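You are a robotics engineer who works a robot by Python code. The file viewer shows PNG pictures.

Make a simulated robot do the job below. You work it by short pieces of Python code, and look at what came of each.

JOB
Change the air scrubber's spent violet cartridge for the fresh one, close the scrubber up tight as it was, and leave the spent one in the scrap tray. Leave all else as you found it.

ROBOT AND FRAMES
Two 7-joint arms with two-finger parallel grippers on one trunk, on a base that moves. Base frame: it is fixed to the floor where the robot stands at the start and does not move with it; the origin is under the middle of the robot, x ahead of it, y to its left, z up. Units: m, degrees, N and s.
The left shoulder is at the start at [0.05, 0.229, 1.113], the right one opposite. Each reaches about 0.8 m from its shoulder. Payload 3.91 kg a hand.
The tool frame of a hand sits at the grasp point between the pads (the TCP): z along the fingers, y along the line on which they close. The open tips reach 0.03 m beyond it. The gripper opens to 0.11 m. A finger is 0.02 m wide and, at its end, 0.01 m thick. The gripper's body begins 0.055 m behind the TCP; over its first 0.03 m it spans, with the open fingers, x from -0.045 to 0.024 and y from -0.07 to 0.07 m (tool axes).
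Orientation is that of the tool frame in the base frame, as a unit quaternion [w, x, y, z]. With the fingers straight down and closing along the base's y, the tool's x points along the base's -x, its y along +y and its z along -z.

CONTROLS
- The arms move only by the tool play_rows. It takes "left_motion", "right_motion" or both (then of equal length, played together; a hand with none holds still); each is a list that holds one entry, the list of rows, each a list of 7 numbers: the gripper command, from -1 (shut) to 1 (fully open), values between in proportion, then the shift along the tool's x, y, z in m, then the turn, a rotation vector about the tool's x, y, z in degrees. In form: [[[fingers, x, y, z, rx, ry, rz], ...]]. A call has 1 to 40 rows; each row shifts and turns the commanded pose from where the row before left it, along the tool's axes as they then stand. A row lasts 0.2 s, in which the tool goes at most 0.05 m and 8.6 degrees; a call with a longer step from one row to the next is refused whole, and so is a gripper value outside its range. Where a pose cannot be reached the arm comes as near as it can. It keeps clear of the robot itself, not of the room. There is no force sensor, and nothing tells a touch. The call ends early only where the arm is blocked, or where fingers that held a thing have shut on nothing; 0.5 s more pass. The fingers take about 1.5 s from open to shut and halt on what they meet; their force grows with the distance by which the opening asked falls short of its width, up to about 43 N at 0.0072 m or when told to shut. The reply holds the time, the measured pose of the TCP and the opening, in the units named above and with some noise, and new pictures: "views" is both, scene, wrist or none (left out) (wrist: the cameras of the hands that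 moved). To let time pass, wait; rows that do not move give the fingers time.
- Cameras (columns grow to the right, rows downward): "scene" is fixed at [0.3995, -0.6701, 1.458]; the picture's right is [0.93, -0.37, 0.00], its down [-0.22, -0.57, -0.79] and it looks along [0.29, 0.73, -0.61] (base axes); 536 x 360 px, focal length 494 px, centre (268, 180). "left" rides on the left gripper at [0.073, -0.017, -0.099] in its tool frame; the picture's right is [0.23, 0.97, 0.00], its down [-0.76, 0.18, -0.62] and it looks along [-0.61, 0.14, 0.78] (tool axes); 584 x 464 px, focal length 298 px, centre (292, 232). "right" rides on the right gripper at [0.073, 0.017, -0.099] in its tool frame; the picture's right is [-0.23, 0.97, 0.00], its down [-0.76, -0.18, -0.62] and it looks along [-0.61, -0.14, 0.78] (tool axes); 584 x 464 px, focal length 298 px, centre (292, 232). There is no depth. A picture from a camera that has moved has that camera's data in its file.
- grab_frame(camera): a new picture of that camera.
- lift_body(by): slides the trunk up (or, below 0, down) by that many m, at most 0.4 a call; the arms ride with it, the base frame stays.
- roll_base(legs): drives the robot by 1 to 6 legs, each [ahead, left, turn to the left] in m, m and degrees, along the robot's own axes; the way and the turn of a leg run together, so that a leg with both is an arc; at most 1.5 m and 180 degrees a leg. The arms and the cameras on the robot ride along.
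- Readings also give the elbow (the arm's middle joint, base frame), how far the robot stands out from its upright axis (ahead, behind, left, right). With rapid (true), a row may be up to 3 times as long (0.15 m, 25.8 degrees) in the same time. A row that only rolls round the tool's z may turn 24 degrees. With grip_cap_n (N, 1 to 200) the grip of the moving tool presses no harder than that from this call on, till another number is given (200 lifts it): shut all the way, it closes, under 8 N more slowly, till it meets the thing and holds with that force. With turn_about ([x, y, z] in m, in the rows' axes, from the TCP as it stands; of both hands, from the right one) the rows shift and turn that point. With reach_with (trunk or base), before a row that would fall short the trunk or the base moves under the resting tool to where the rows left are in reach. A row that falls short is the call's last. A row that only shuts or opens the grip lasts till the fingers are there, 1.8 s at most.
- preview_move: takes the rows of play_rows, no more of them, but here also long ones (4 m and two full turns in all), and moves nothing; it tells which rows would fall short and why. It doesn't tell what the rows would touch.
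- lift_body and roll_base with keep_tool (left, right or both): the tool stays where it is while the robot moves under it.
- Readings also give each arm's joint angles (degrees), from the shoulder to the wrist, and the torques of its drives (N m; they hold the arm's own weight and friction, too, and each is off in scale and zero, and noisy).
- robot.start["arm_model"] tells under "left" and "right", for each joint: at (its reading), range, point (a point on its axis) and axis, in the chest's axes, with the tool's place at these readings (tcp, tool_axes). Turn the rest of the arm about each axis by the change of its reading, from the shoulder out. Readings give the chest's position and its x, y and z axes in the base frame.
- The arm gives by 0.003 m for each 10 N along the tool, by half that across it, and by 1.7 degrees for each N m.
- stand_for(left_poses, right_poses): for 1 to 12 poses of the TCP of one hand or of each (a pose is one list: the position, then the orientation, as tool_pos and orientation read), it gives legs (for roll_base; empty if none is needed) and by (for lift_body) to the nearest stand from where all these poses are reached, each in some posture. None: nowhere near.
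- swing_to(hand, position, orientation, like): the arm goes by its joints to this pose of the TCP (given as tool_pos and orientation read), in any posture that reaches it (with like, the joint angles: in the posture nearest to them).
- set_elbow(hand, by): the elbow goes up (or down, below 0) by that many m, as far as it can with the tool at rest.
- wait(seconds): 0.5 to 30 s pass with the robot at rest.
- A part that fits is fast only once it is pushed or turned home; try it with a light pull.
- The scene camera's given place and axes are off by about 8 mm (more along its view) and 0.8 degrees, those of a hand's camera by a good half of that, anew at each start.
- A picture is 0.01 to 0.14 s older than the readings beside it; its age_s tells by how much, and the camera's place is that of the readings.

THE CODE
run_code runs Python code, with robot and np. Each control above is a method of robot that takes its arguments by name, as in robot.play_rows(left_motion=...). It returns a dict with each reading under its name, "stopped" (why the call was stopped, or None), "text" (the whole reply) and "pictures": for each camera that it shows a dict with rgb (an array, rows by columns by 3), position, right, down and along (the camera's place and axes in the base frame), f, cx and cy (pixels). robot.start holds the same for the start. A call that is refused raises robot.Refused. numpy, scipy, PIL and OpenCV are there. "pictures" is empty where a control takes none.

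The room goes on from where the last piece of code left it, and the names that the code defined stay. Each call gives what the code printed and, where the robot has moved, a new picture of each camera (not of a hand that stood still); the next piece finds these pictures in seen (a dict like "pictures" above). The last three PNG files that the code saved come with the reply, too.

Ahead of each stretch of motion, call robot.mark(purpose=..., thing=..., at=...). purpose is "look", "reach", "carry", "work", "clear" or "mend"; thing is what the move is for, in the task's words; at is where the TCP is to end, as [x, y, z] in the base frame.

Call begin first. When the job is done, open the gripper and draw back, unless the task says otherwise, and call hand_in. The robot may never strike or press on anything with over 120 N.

Request:
begin()

```text
The code runs in /workdir/runs/start0.
t: 0.0
left_tool_pos: [0.4641, 0.1216, 1.0573]
left_orientation: [0.0, -0.001, 1.0, 0.0]
left_finger_gap: 0.11
left_joint angles: [105.7, 31.6, -87.0, 92.9, -75.9, 100.4, -117.0]
left_joint torques: [15.04, -0.42, 5.29, -1.28, 0.11, 0.03, 0.01]
left_elbow: [0.3165, 0.3729, 1.1867]
right_tool_pos: [0.3458, -0.2323, 1.0991]
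right_orientation: [0.0, 0.0, 1.0, 0.0]
right_finger_gap: 0.1102
right_joint angles: [100.6, 56.2, -65.8, 118.9, -67.1, 115.2, -110.8]
right_joint torques: [9.8, -1.36, 5.58, -1.7, -0.07, 0.04, 0.12]
right_elbow: [0.2312, -0.4784, 1.1547]
trunk travel left (down, up): [-0.333, 0.17]
robot x, y, heading: [-0.0, -0.0009, 0.2]
stands out: [0.511, 0.295, 0.436, 0.544]
chest position: [-0.0009, -0.001, 1.1124]
chest axes: [[1.0, 0.0, 0.0], [0.0, 1.0, 0.0], [0.0, 0.0, 1.0]]
at 0 s; pictures: scene, right, left
```

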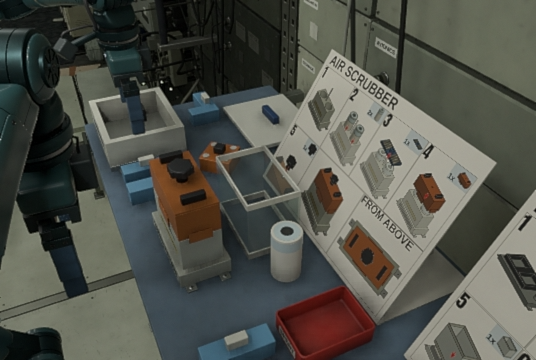

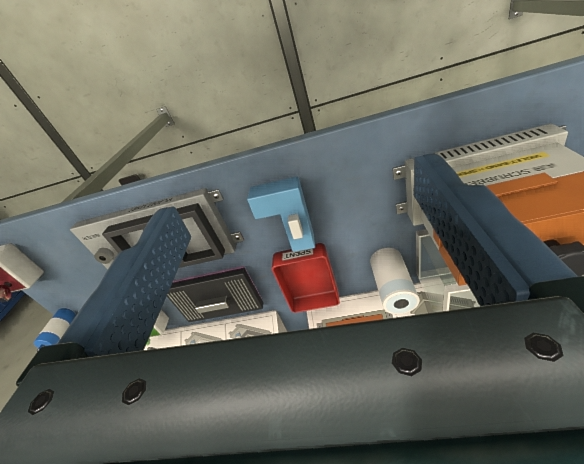

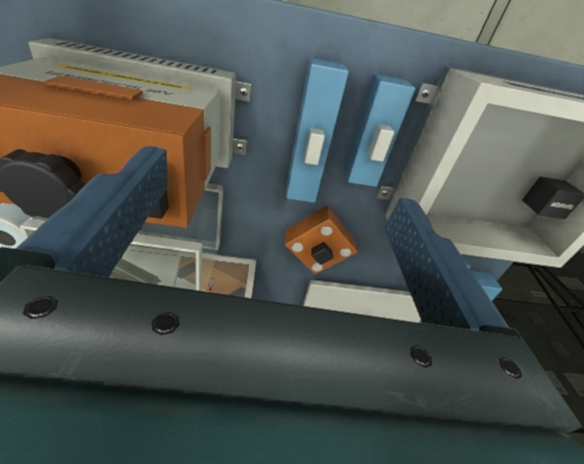

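```python
from PIL import Image
import cv2
print(robot.start.keys())
print(robot.start['arm_model'])
P=robot.start['pictures']
for k,p in P.items():
    print(k,{a:b for a,b in p.items() if a!='rgb'})
def crop(p,box,s,name):
    im=Image.fromarray(p['rgb'] if isinstance(p,dict) else p).crop(box)
    im=im.resize((int(im.width*s),int(im.height*s)),Image.BICUBIC); im.save(name)
crop(P['scene'],(270,40,510,330),4,'a.png')
crop(P['scene'],(120,120,390,360),4,'b.png')
```

```text
dict_keys(['stopped', 'text', 't', 'left_tool_pos', 'left_orientation', 'left_finger_gap', 'left_joint angles', 'left_joint torques', 'left_elbow', 'right_tool_pos', 'right_orientation', 'right_finger_gap', 'right_joint angles', 'right_joint torques', 'right_elbow', 'trunk travel left (down, up)', 'robot x, y, heading', 'stands out', 'chest position', 'chest axes', 'pictures', 'arm_model'])
{'left': {'at': [105.73, 31.58, -87.02, 92.87, -75.86, 100.37, -117.04], 'range': [[-66.0, 170.0], [-23.0, 147.0], [-147.0, 147.0], [2.0, 144.0], [-164.0, 164.0], [-115.0, 115.0], [-172.0, 172.0]], 'point': [[0.05, 0.1646, 0.0], [0.05, 0.229, 0.0], [0.1263, 0.2777, 0.0215], [0.314, 0.3743, 0.0754], [0.3738, 0.2998, 0.0975], [0.4652, 0.1211, 0.1342], [0.4652, 0.1211, 0.0792]], 'axis': [[0.0, -1.0, 0.0], [-0.271, 0.0, 0.9626], [-0.8201, -0.5236, -0.2309], [0.2969, -0.0443, -0.9539], [-0.4476, 0.8759, -0.18], [0.8905, 0.4551, -0.0001], [0.0, 0.0001, 1.0]], 'slides': [False, False, False, False, False, False, False], 'tcp': [0.4652, 0.1211, -0.0558], 'tool_axes': [[-1.0, -0.0005, 0.0], [-0.0005, 1.0, -0.0001], [0.0, -0.0001, -1.0]]}, 'right': {'at': [100.64, 56.19, -65.84, 118.86, -67.13, 115.16, -110.85], 'range': [[-66.0, 170.0], [-23.0, 147.0], [-147.0, 147.0], [2.0, 144.0], [-164.0, 164.0], [-115.0, 115.0], [-172.0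, 172.0]], 'point': [[0.05, -0.1646, 0.0], [0.05, -0.229, 0.0], [0.1009, -0.3063, 0.0096], [0.2329, -0.4764, 0.0427], [0.2799, -0.4049, 0.0906], [0.3457, -0.2323, 0.1773], [0.3457, -0.2323, 0.1223]], 'axis': [[0.0, -1.0, 0.0], [0.1847, 0.0, -0.9828], [0.5469, -0.8309, 0.1028], [-0.5027, -0.2277, 0.8339], [0.3224, 0.8457, 0.4252], [-0.9344, 0.3561, 0.0001], [-0.0001, 0.0001, -1.0]], 'slides': [False, False, False, False, False, False, False], 'tcp': [0.3457, -0.2323, -0.0127], 'tool_axes': [[-1.0, 0.0003, 0.0001], [0.0003, 1.0, 0.0001], [-0.0001, 0.0001, -1.0]]}}
scene {'position': array([ 0.3995, -0.6701,  1.458 ]), 'right': array([ 0.9308, -0.3654,  0.    ]), 'down': array([-0.2244, -0.5715, -0.7893]), 'along': array([ 0.2884,  0.7347, -0.614 ]), 'f': 494.5, 'cx': 268.0, 'cy': 180.0, 'age_s': 0.109}
right {'position': array([ 0.2725, -0.2148,  1.1991]), 'right': array([2.282e-01, 9.736e-01, 1.000e-04]), 'down': array([ 0.7611, -0.1784,  0.6236]), 'along': array([ 0.6072, -0.1423, -0.7817]), 'f': 297.9, 'cx': 292.0, 'cy': 232.0, 'age_s': 0.107}
left {'position': array([0.3916, 0.1032, 1.1551]), 'right': array([-2.273e-01,  9.738e-01, -5.000e-04]), 'down': array([0.7619, 0.1781, 0.6228]), 'along': array([ 0.6065,  0.1411, -0.7825]), 'f': 297.9, 'cx': 292.0, 'cy': 232.0, 'age_s': 0.122}
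at 0 s; pictures: a.png, b.png
```

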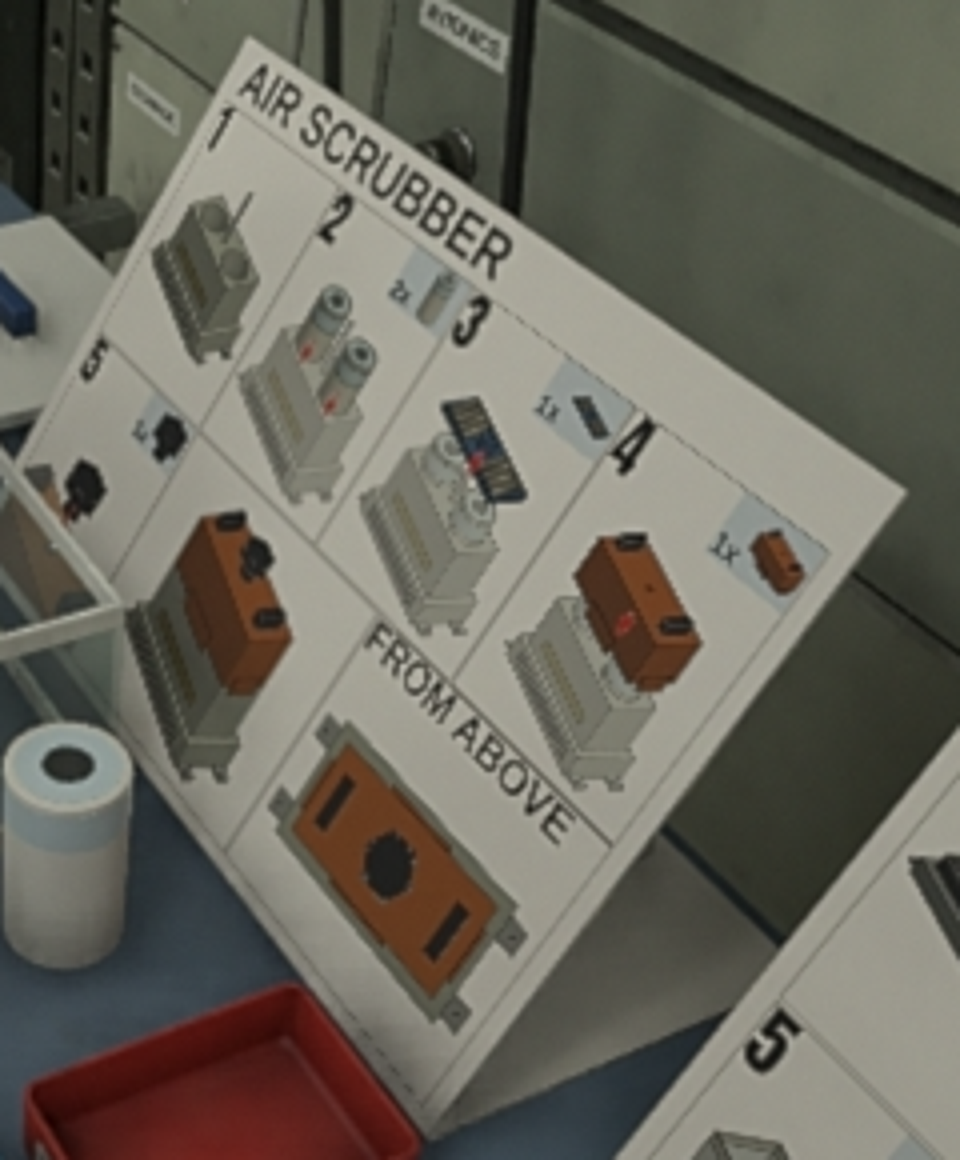

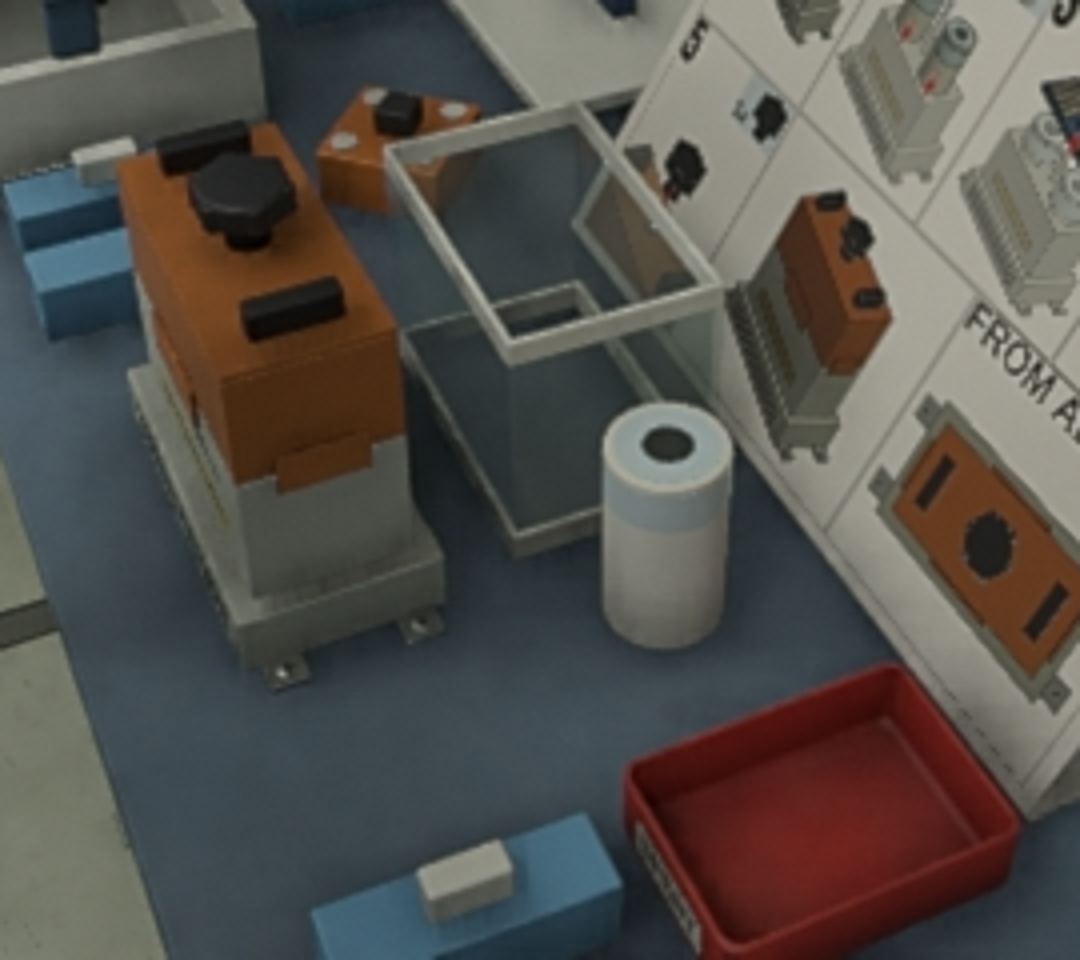

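```python
def avg(cam,n=6):
    acc=[];
    for i in range(n):
        r=robot.grab_frame(camera=cam); p=r['pictures'][cam]; acc.append(p['rgb'].astype(float))
    p=dict(p); p['rgb']=np.clip(np.mean(acc,0),0,255).astype(np.uint8); return p
S0=avg('scene',10); L0=avg('left'); R0=avg('right')
def crop(p,box,s,name,gain=1.0,grid=0):
    a=p['rgb'] if isinstance(p,dict) else p
    a=np.clip(255*(a/255.)**(1/gain),0,255).astype(np.uint8)
    x0,y0,x1,y1=box
    im=cv2.resize(a[y0:y1,x0:x1],None,fx=s,fy=s,interpolation=cv2.INTER_CUBIC)
    if grid:
        for x in range((x0//grid+1)*grid,x1,grid):
            X=int((x-x0+0.5)*s); cv2.line(im,(X,0),(X,10),(255,255,0),1); cv2.putText(im,str(x),(X-12,22),0,0.4,(255,255,0),1)
            for y in range((y0//grid+1)*grid,y1,grid):
                cv2.circle(im,(X,int((y-y0+0.5)*s)),1,(255,255,0),-1)
        for y in range((y0//grid+1)*grid,y1,grid):
            Y=int((y-y0+0.5)*s); cv2.line(im,(0,Y),(10,Y),(255,255,0),1); cv2.putText(im,str(y),(12,Y+4),0,0.4,(255,255,0),1)
    Image.fromarray(im).save(name)
crop(S0,(0,0,536,360),2.5,'a.png',1.3)
crop(L0,(0,0,584,330),2.5,'b.png',1.2)
crop(R0,(0,80,584,360),2.5,'c.png',1.1)
```

```text
at 0 s; pictures: a.png, b.png, c.png
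```

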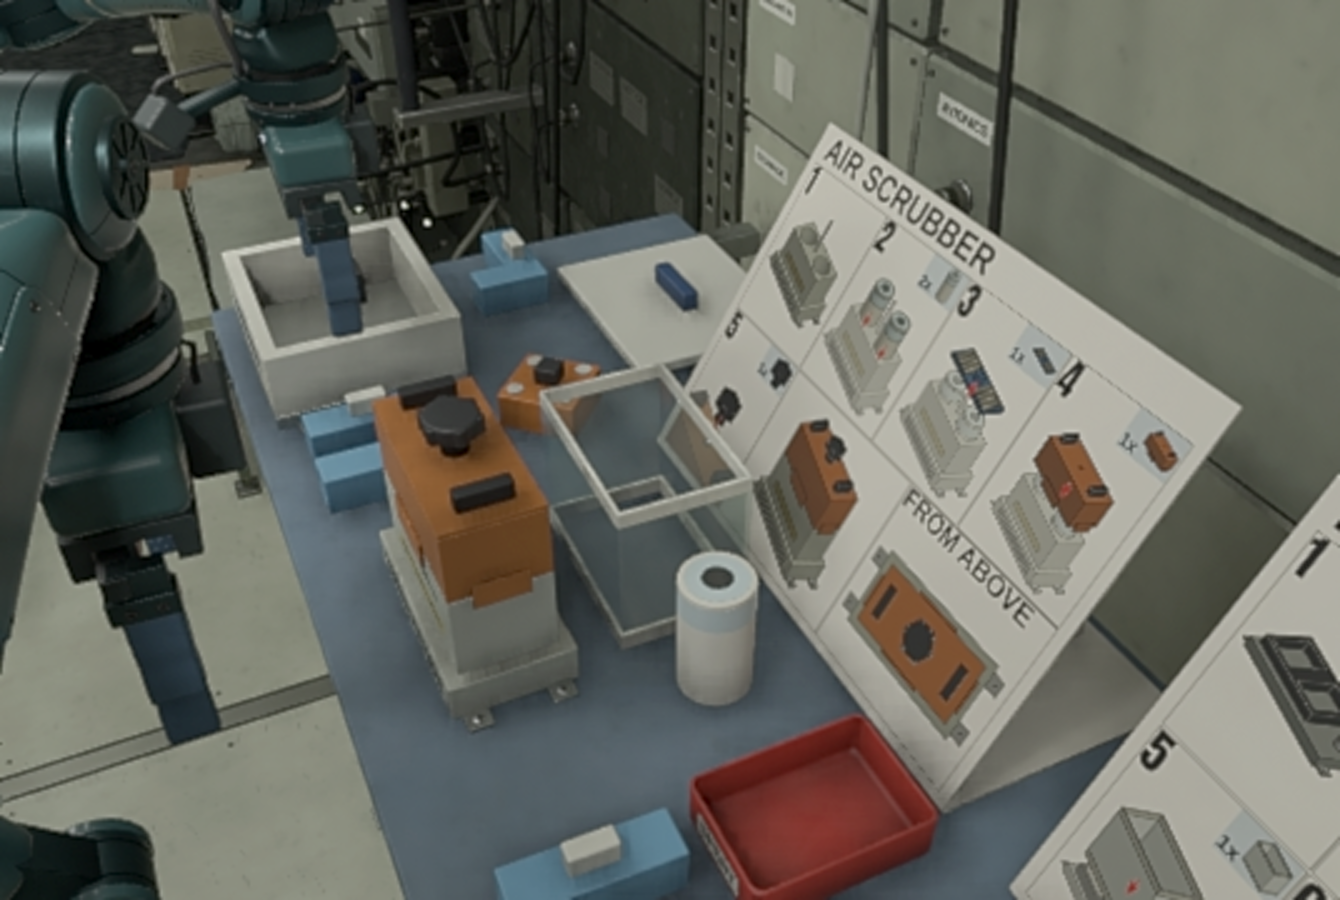

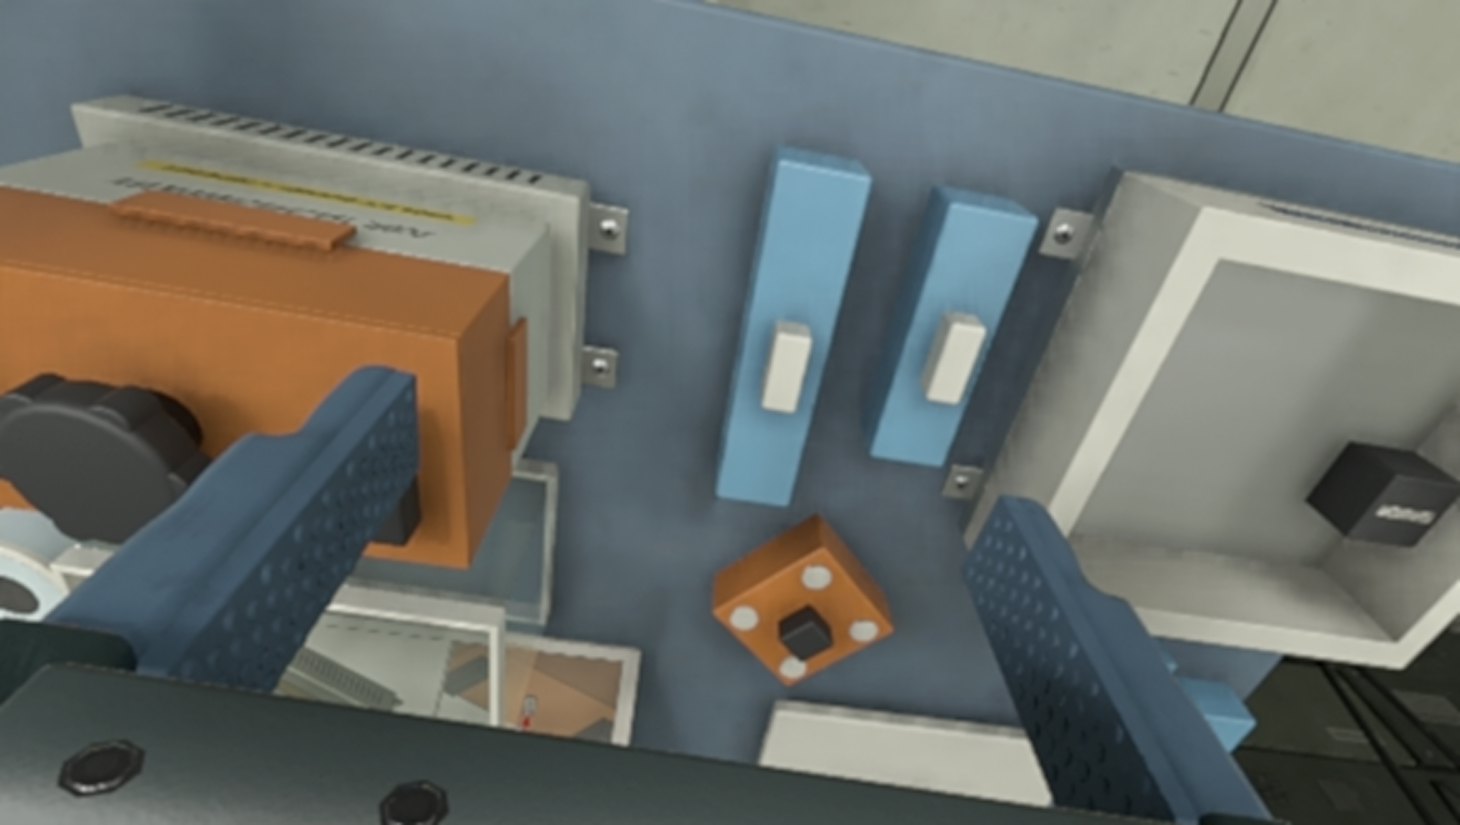

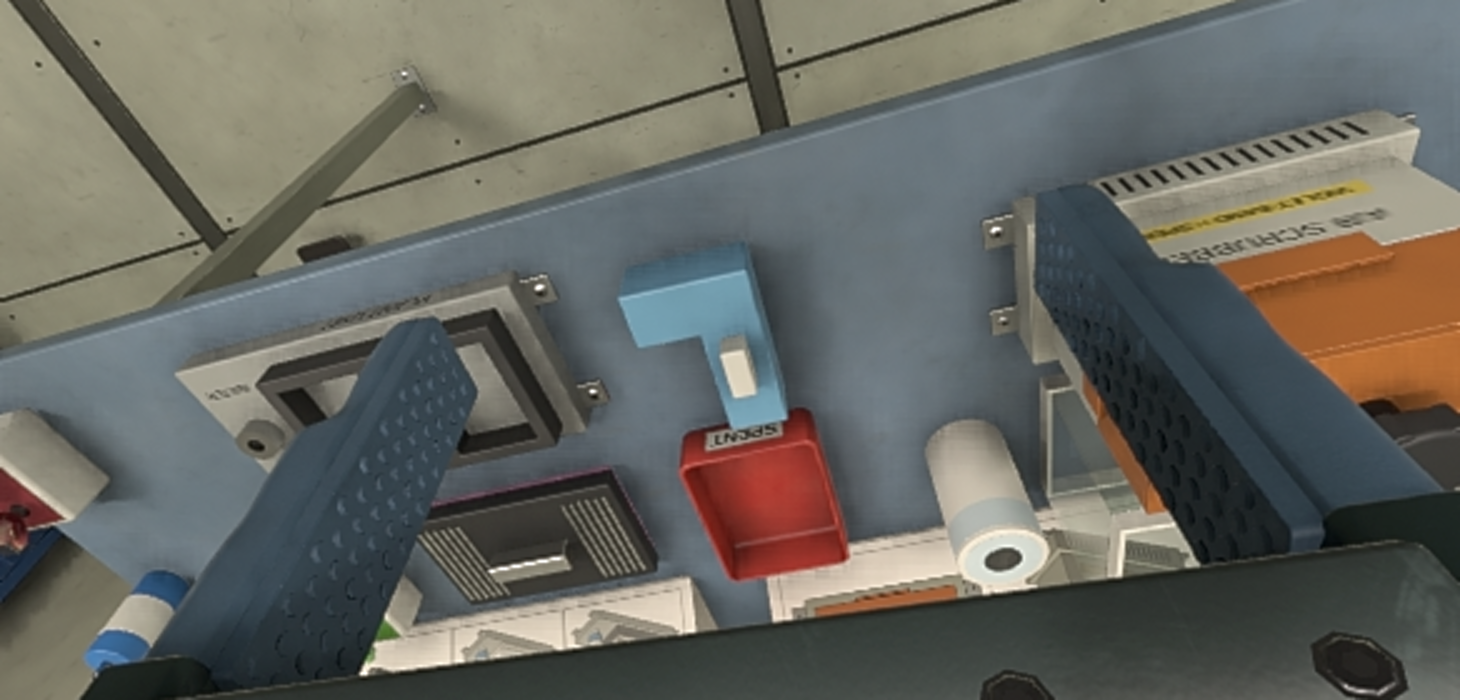

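```python
crop(S0,(140,135,320,305),7,'a.png',1.5,10)
crop(L0,(0,20,280,300),4.5,'b.png',1.3,20)
crop(R0,(350,100,584,330),5,'c.png',1.2,20)
```

```text
at 0 s; pictures: a.png, b.png, c.png
```

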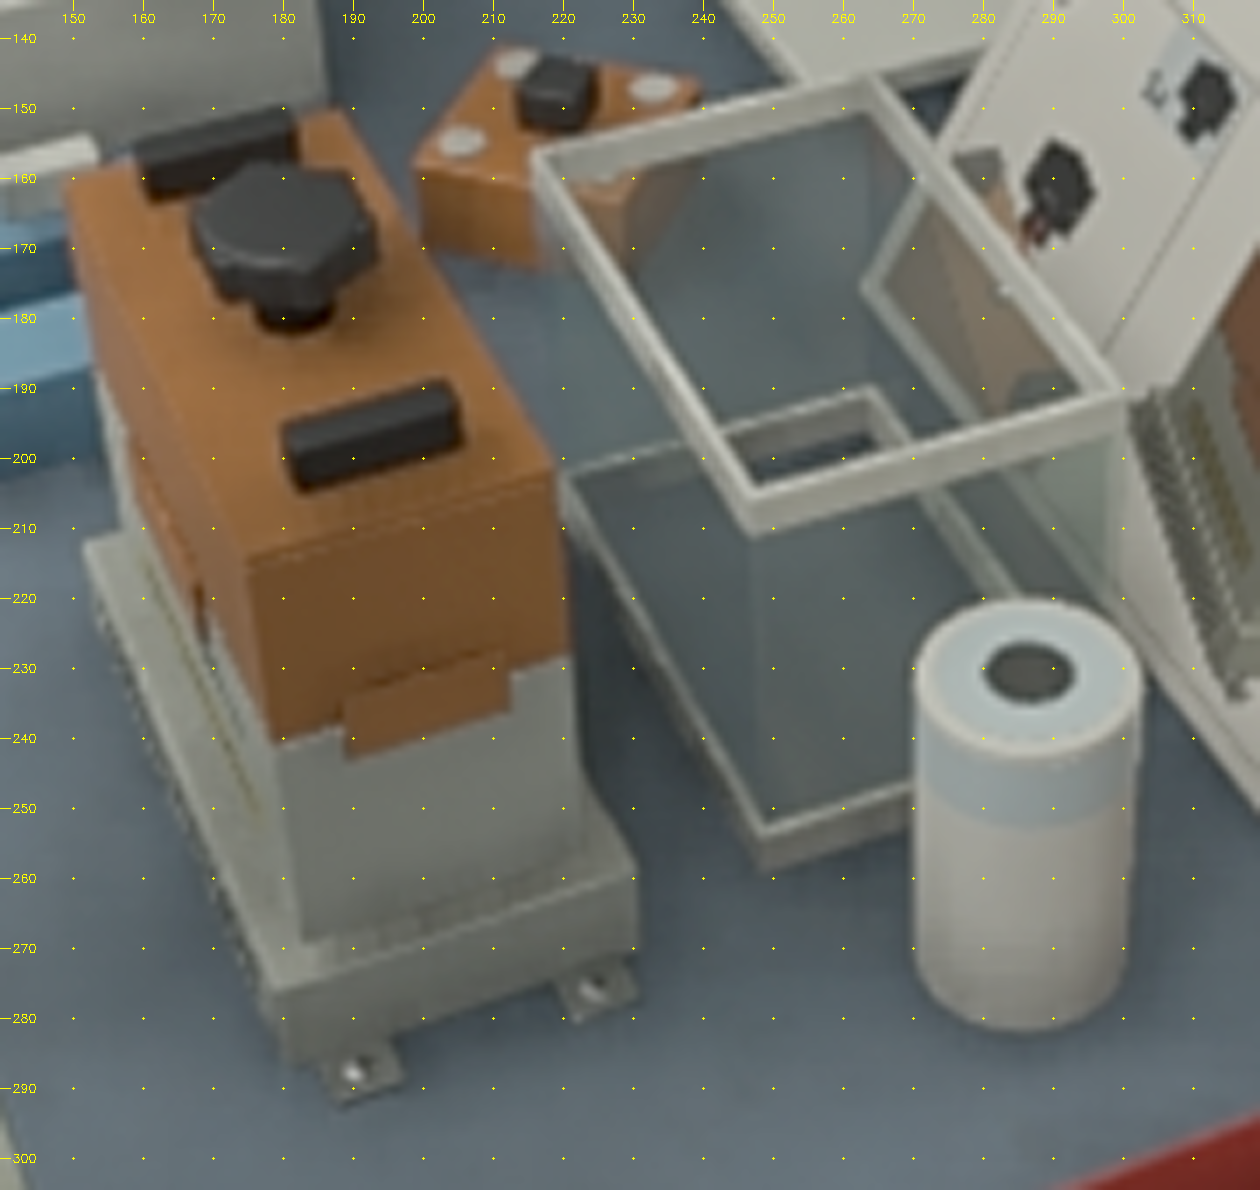

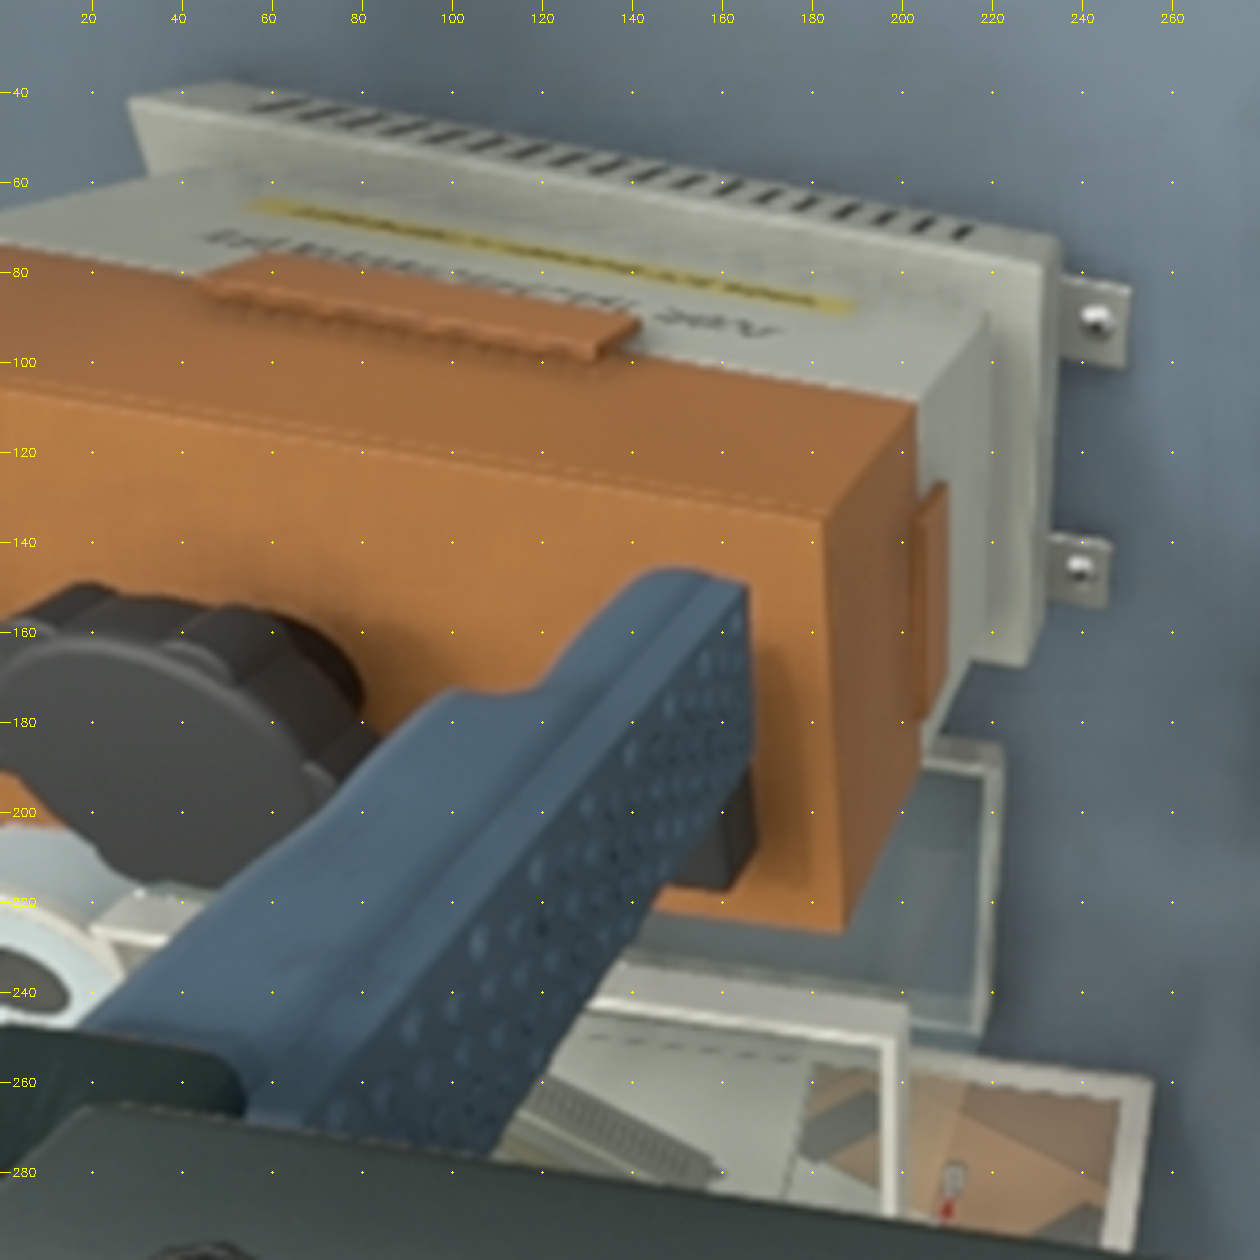

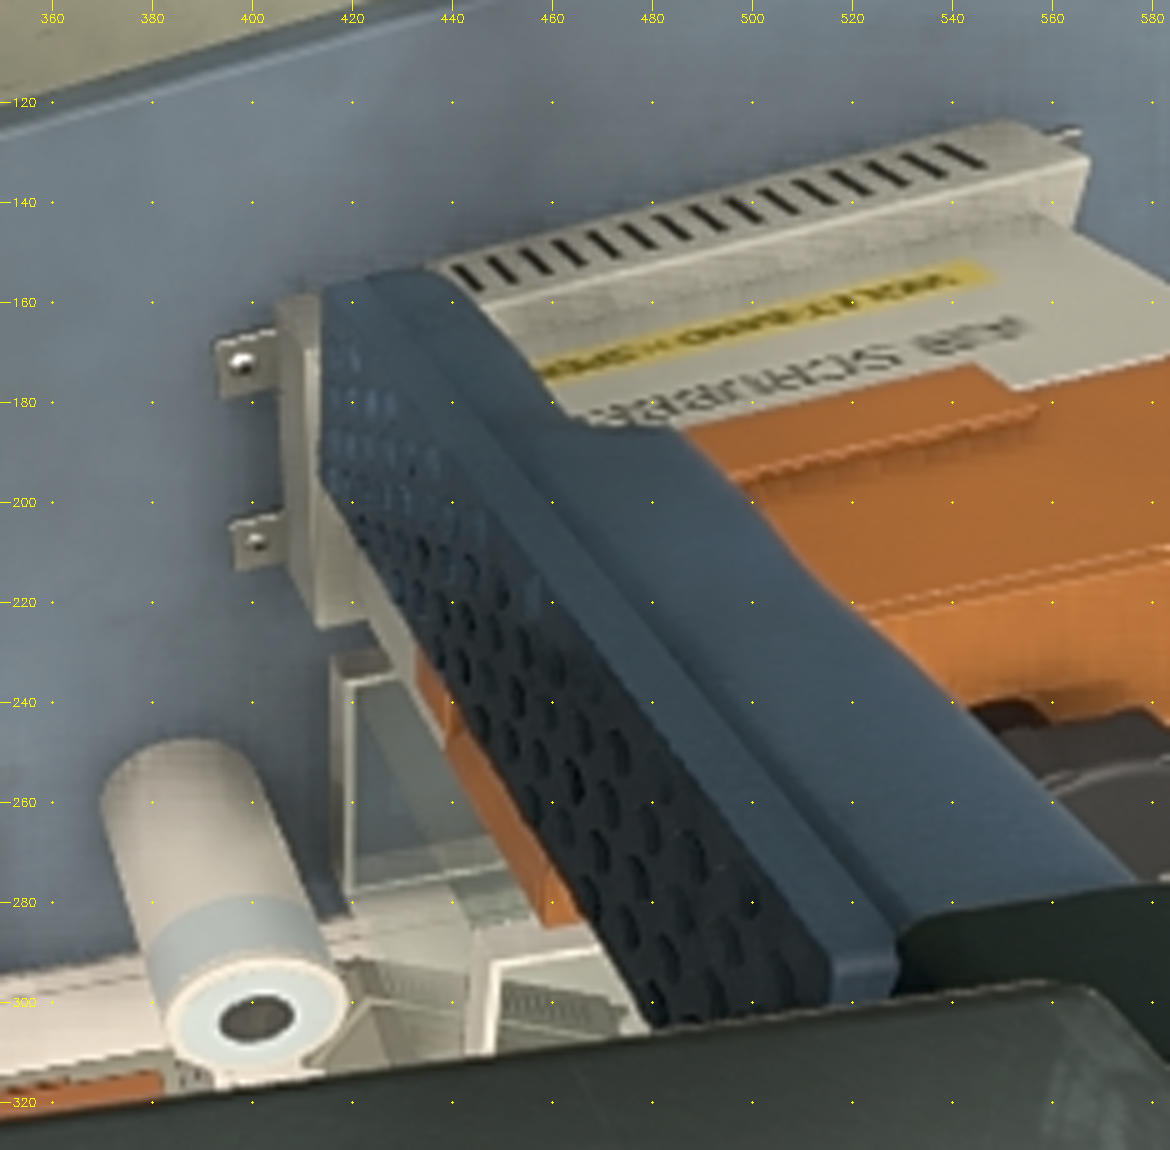

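```python
from scipy.spatial.transform import Rotation as Rot
from scipy.optimize import least_squares
np.set_printoptions(precision=4,suppress=True)
def ray(p,u,v):
    d=np.array(p['along'])+np.array(p['right'])*(u+0.5-p['cx'])/p['f']+np.array(p['down'])*(v+0.5-p['cy'])/p['f']
    return np.array(p['position']),d/np.linalg.norm(d)
def proj(p,X):
    d=np.array(X)-p['position']; z=d@p['along']
    return np.stack([p['cx']-0.5+p['f']*(d@p['right'])/z,p['cy']-0.5+p['f']*(d@p['down'])/z],-1)
def onz(p,u,v,z):
    o,d=ray(p,u,v); return o+d*(z-o[2])/d[2]
def tri(*obs):
    A=np.zeros((3,3));b=np.zeros(3)
    for p,u,v in obs:
        o,d=ray(p,u,v);M=np.eye(3)-np.outer(d,d);A+=M;b+=M@o
    X=np.linalg.solve(A,b)
    return X,[np.round(proj(p,X)-[u,v],1) for p,u,v in obs]
print('bolt1',tri((S0,191,287.7),(R0,398,172.5)))
print('bolt2',tri((S0,225,275.7),(R0,401,208)))
print('fresh top',tri((S0,286.5,230.6),(R0,400.8,303.3),(L0,2,237)))
print('cover top far-near',tri((S0,149,160.5),(L0,182.5,135)))
print('cover top far-back',tri((S0,188,150.3),(L0,187.5,226.5)))
print('cover top right-back',tri((S0,219,201.5),(R0,458.5,285)))
print('base corner',tri((S0,151.5,212.5),(L0,231,78.5),(R0,567.5,131.5)))
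print('base corner r',tri((S0,178.5,276),(L0,28,42)))
print('glass top',tri((S0,215.5,156.3),(L0,199,249.5)))
print('glass top',tri((S0,247,206.5),(L0,20.5,226),(R0,447,292)))
```

```text
bolt1 (array([ 0.4843, -0.1226,  0.8245]), [array([ 3.1, -6.3]), array([-5.8, -5.8])])
bolt2 (array([ 0.5429, -0.1203,  0.8277]), [array([ 2.4, -6.4]), array([-5.7, -5.4])])
fresh top (array([ 0.6448, -0.1437,  0.9191]), [array([ 3.5, -7.5]), array([-3.7, -6. ]), array([-3. , -3.6])])
cover top far-near (array([0.4694, 0.0497, 0.964 ]), [array([ 3.6, -2.6]), array([ -0.8, -12.6])])
cover top far-back (array([0.5392, 0.0545, 0.9679]), [array([ 3.2, -4. ]), array([ -1.1, -11.7])])
cover top right-back (array([ 0.5438, -0.1041,  0.9792]), [array([ 0.8, -7.5]), array([-9.5, -7.4])])
base corner (array([0.4602, 0.0612, 0.8499]), [array([ 3.7, -7.2]), array([-0.7, -4.7]), array([-9.1, -6.4])])
base corner r (array([ 0.4689, -0.1169,  0.8437]), [array([ 4.4, -2.3]), array([ -2.5, -10.5])])
glass top (array([0.5884, 0.0584, 0.9401]), [array([ 2.8, -4. ]), array([-1. , -9.5])])
glass top (array([ 0.5965, -0.0948,  0.9466]), [array([ 3.7, -7.9]), array([-3.7, -4.9]), array([-4.8, -7. ])])
at 0 s; pictures: none, as the robot has not moved
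```

```python
def q2R(q): return Rot.from_quat([q[1],q[2],q[3],q[0]]).as_matrix()
def R2q(R):
    q=Rot.from_matrix(R).as_quat(); return [q[3],q[0],q[1],q[2]]
st=robot.start
for h,p in (('left',L0),('right',R0)):
    R=q2R(st[h+'_orientation']);t=np.array(st[h+'_tool_pos'])
    print(h,p['position'],R.T@(p['position']-t))
    for y in (-.055,.055):
        for x in (.01,-.01): print(x,y,proj(p,t+R@[x,y,.03]))
crop(L0,(270,40,584,330),4,'a.png',1.3,20)
crop(R0,(100,150,380,340),5,'b.png',1.2,20)
crop(S0,(80,70,310,220),6,'c.png',1.5,10)
```

```text
left [0.3916 0.1032 1.1551] [ 0.0725 -0.0183 -0.0978]
0.01 -0.055 [179.733  145.3366]
-0.01 -0.055 [179.8277 183.8833]
0.01 0.055 [406.7627 193.3272]
-0.01 0.055 [389.6643 224.5421]
right [ 0.2725 -0.2148  1.1991] [ 0.0733  0.0175 -0.1   ]
0.01 -0.055 [180.2553 191.9651]
-0.01 -0.055 [196.9339 222.8217]
0.01 0.055 [404.1454 143.9781]
-0.01 0.055 [404.0885 182.0915]
at 0 s; pictures: a.png, b.png, c.png
```

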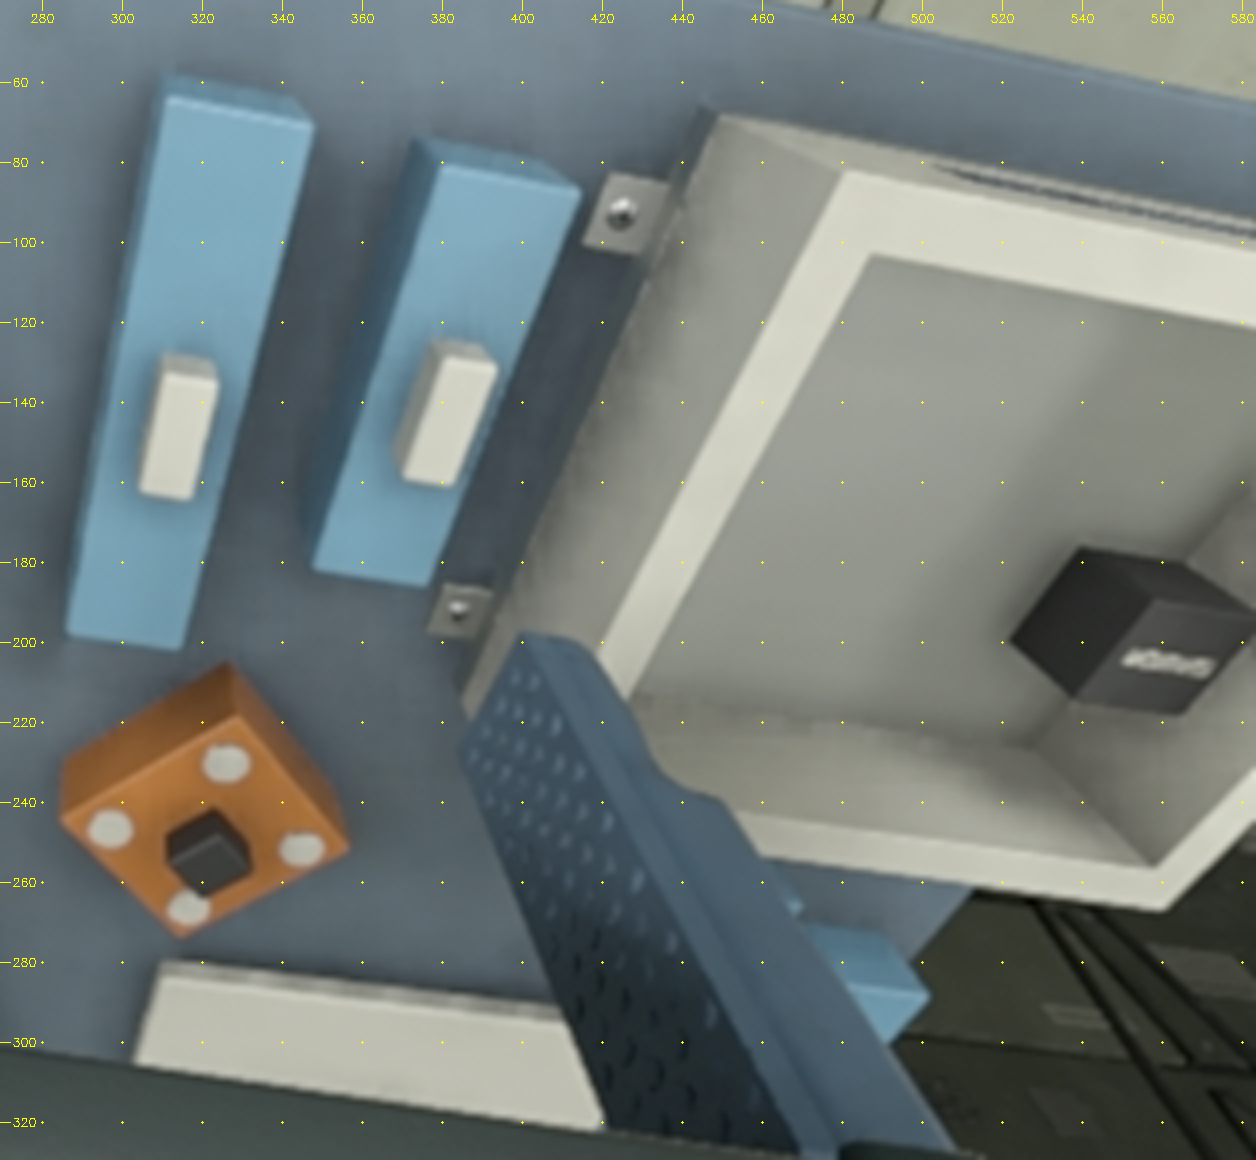

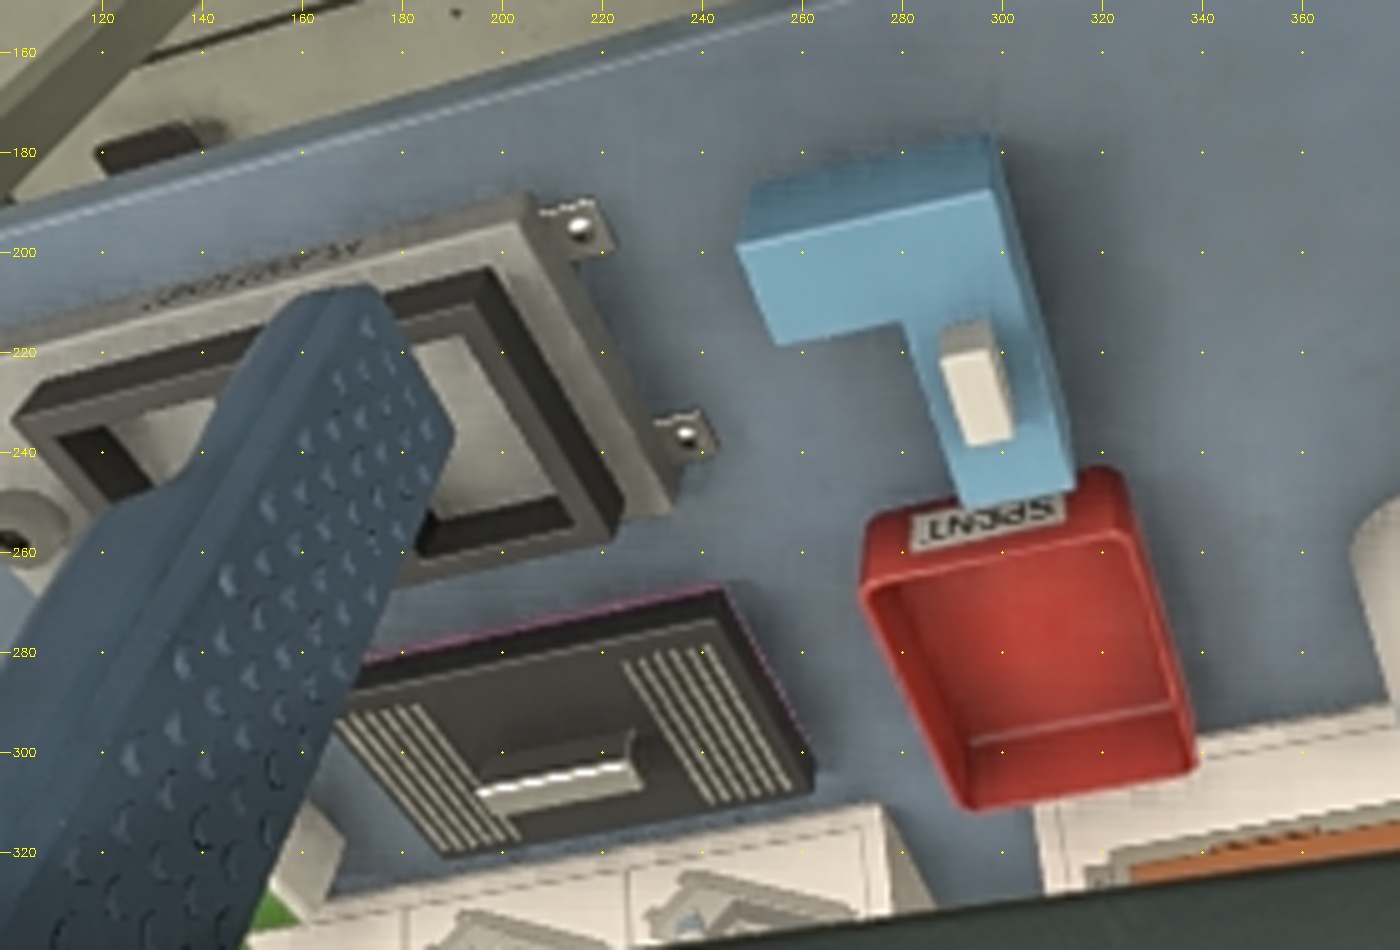

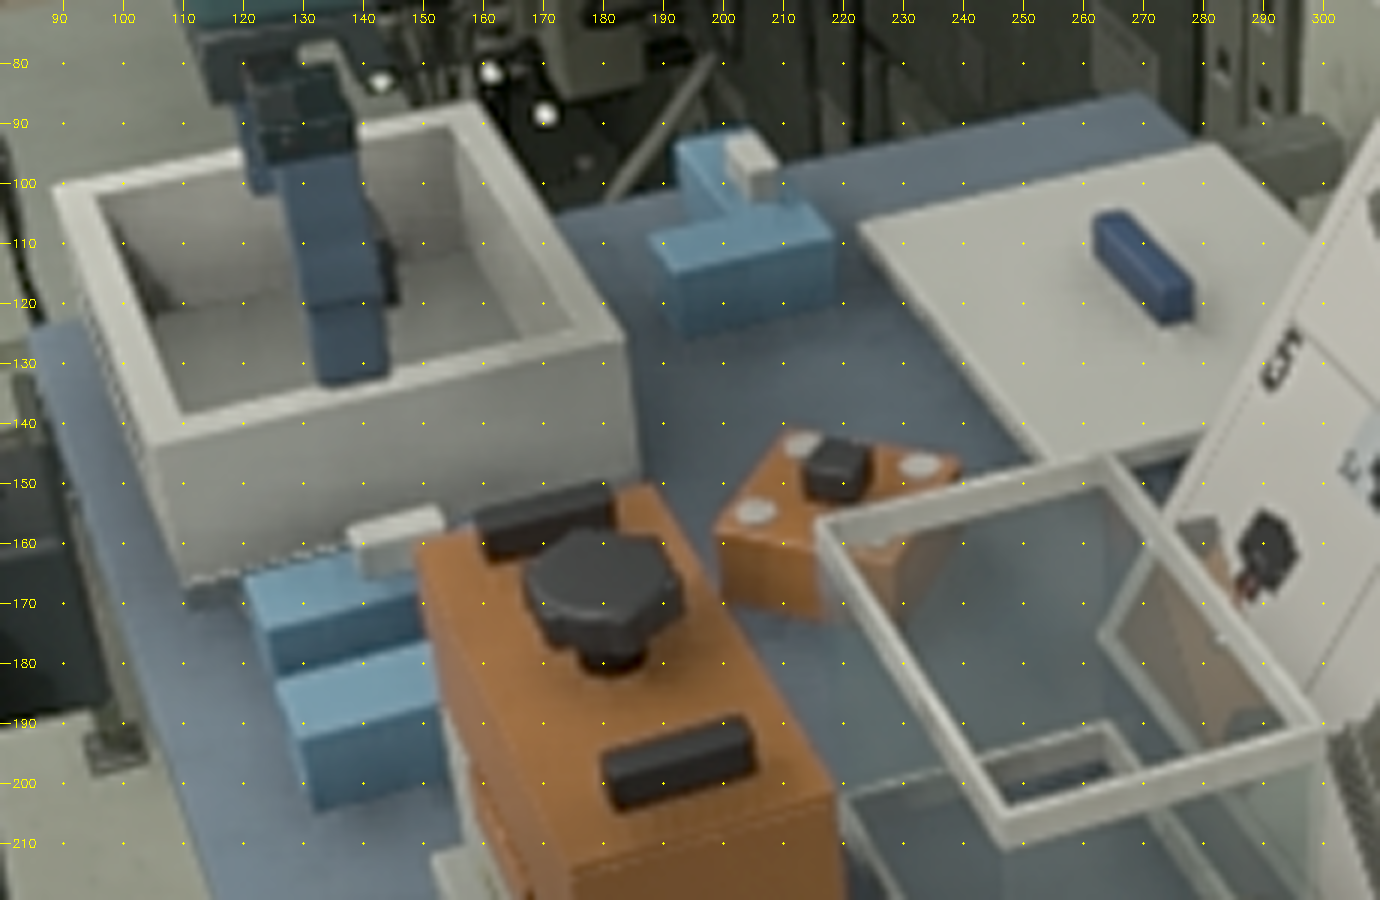

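```python
def snap(cam,n=6):
    acc=[];ps=[];rs=[]
    for i in range(n):
        r=robot.grab_frame(camera=cam); p=r['pictures'][cam]; acc.append(p['rgb'].astype(float)); ps.append(p); rs.append(r)
    p=dict(p); p['rgb']=np.clip(np.mean(acc,0),0,255).astype(np.uint8); p['cam']=cam
    for k in ('position','right','down','along'): p[k]=np.mean([q[k] for q in ps],0)
    p['spread']=np.std([q['position'] for q in ps],0)
    for h in ('left','right'):
        if h+'_tool_pos' in r:
            p[h+'_t']=np.mean([q[h+'_tool_pos'] for q in rs],0)
            p[h+'_R']=Rot.from_matrix([q2R(q[h+'_orientation']) for q in rs]).mean().as_matrix()
            p[h+'_gap']=np.mean([q[h+'_finger_gap'] for q in rs])
    p['r']=r
    return p
S0=snap('scene',10); L0=snap('left',10); R0=snap('right',10)
print(L0['r']['text']); print(L0['position'],L0['spread'],R0['position'],R0['spread']); print(L0.keys())
crop(S0,(30,230,130,330),8,'a.png',1.6,10)
crop(S0,(180,270,400,360),6,'b.png',1.5,10)
crop(S0,(300,80,480,240),7,'c.png',1.3)
```

```text
taken
[0.3916 0.1032 1.1551] [0. 0. 0.] [ 0.2725 -0.2148  1.1991] [0. 0. 0.]
dict_keys(['position', 'right', 'down', 'along', 'f', 'cx', 'cy', 'age_s', 'rgb', 'cam', 'spread', 'r'])
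at 0 s; pictures: a.png, b.png, c.png
```

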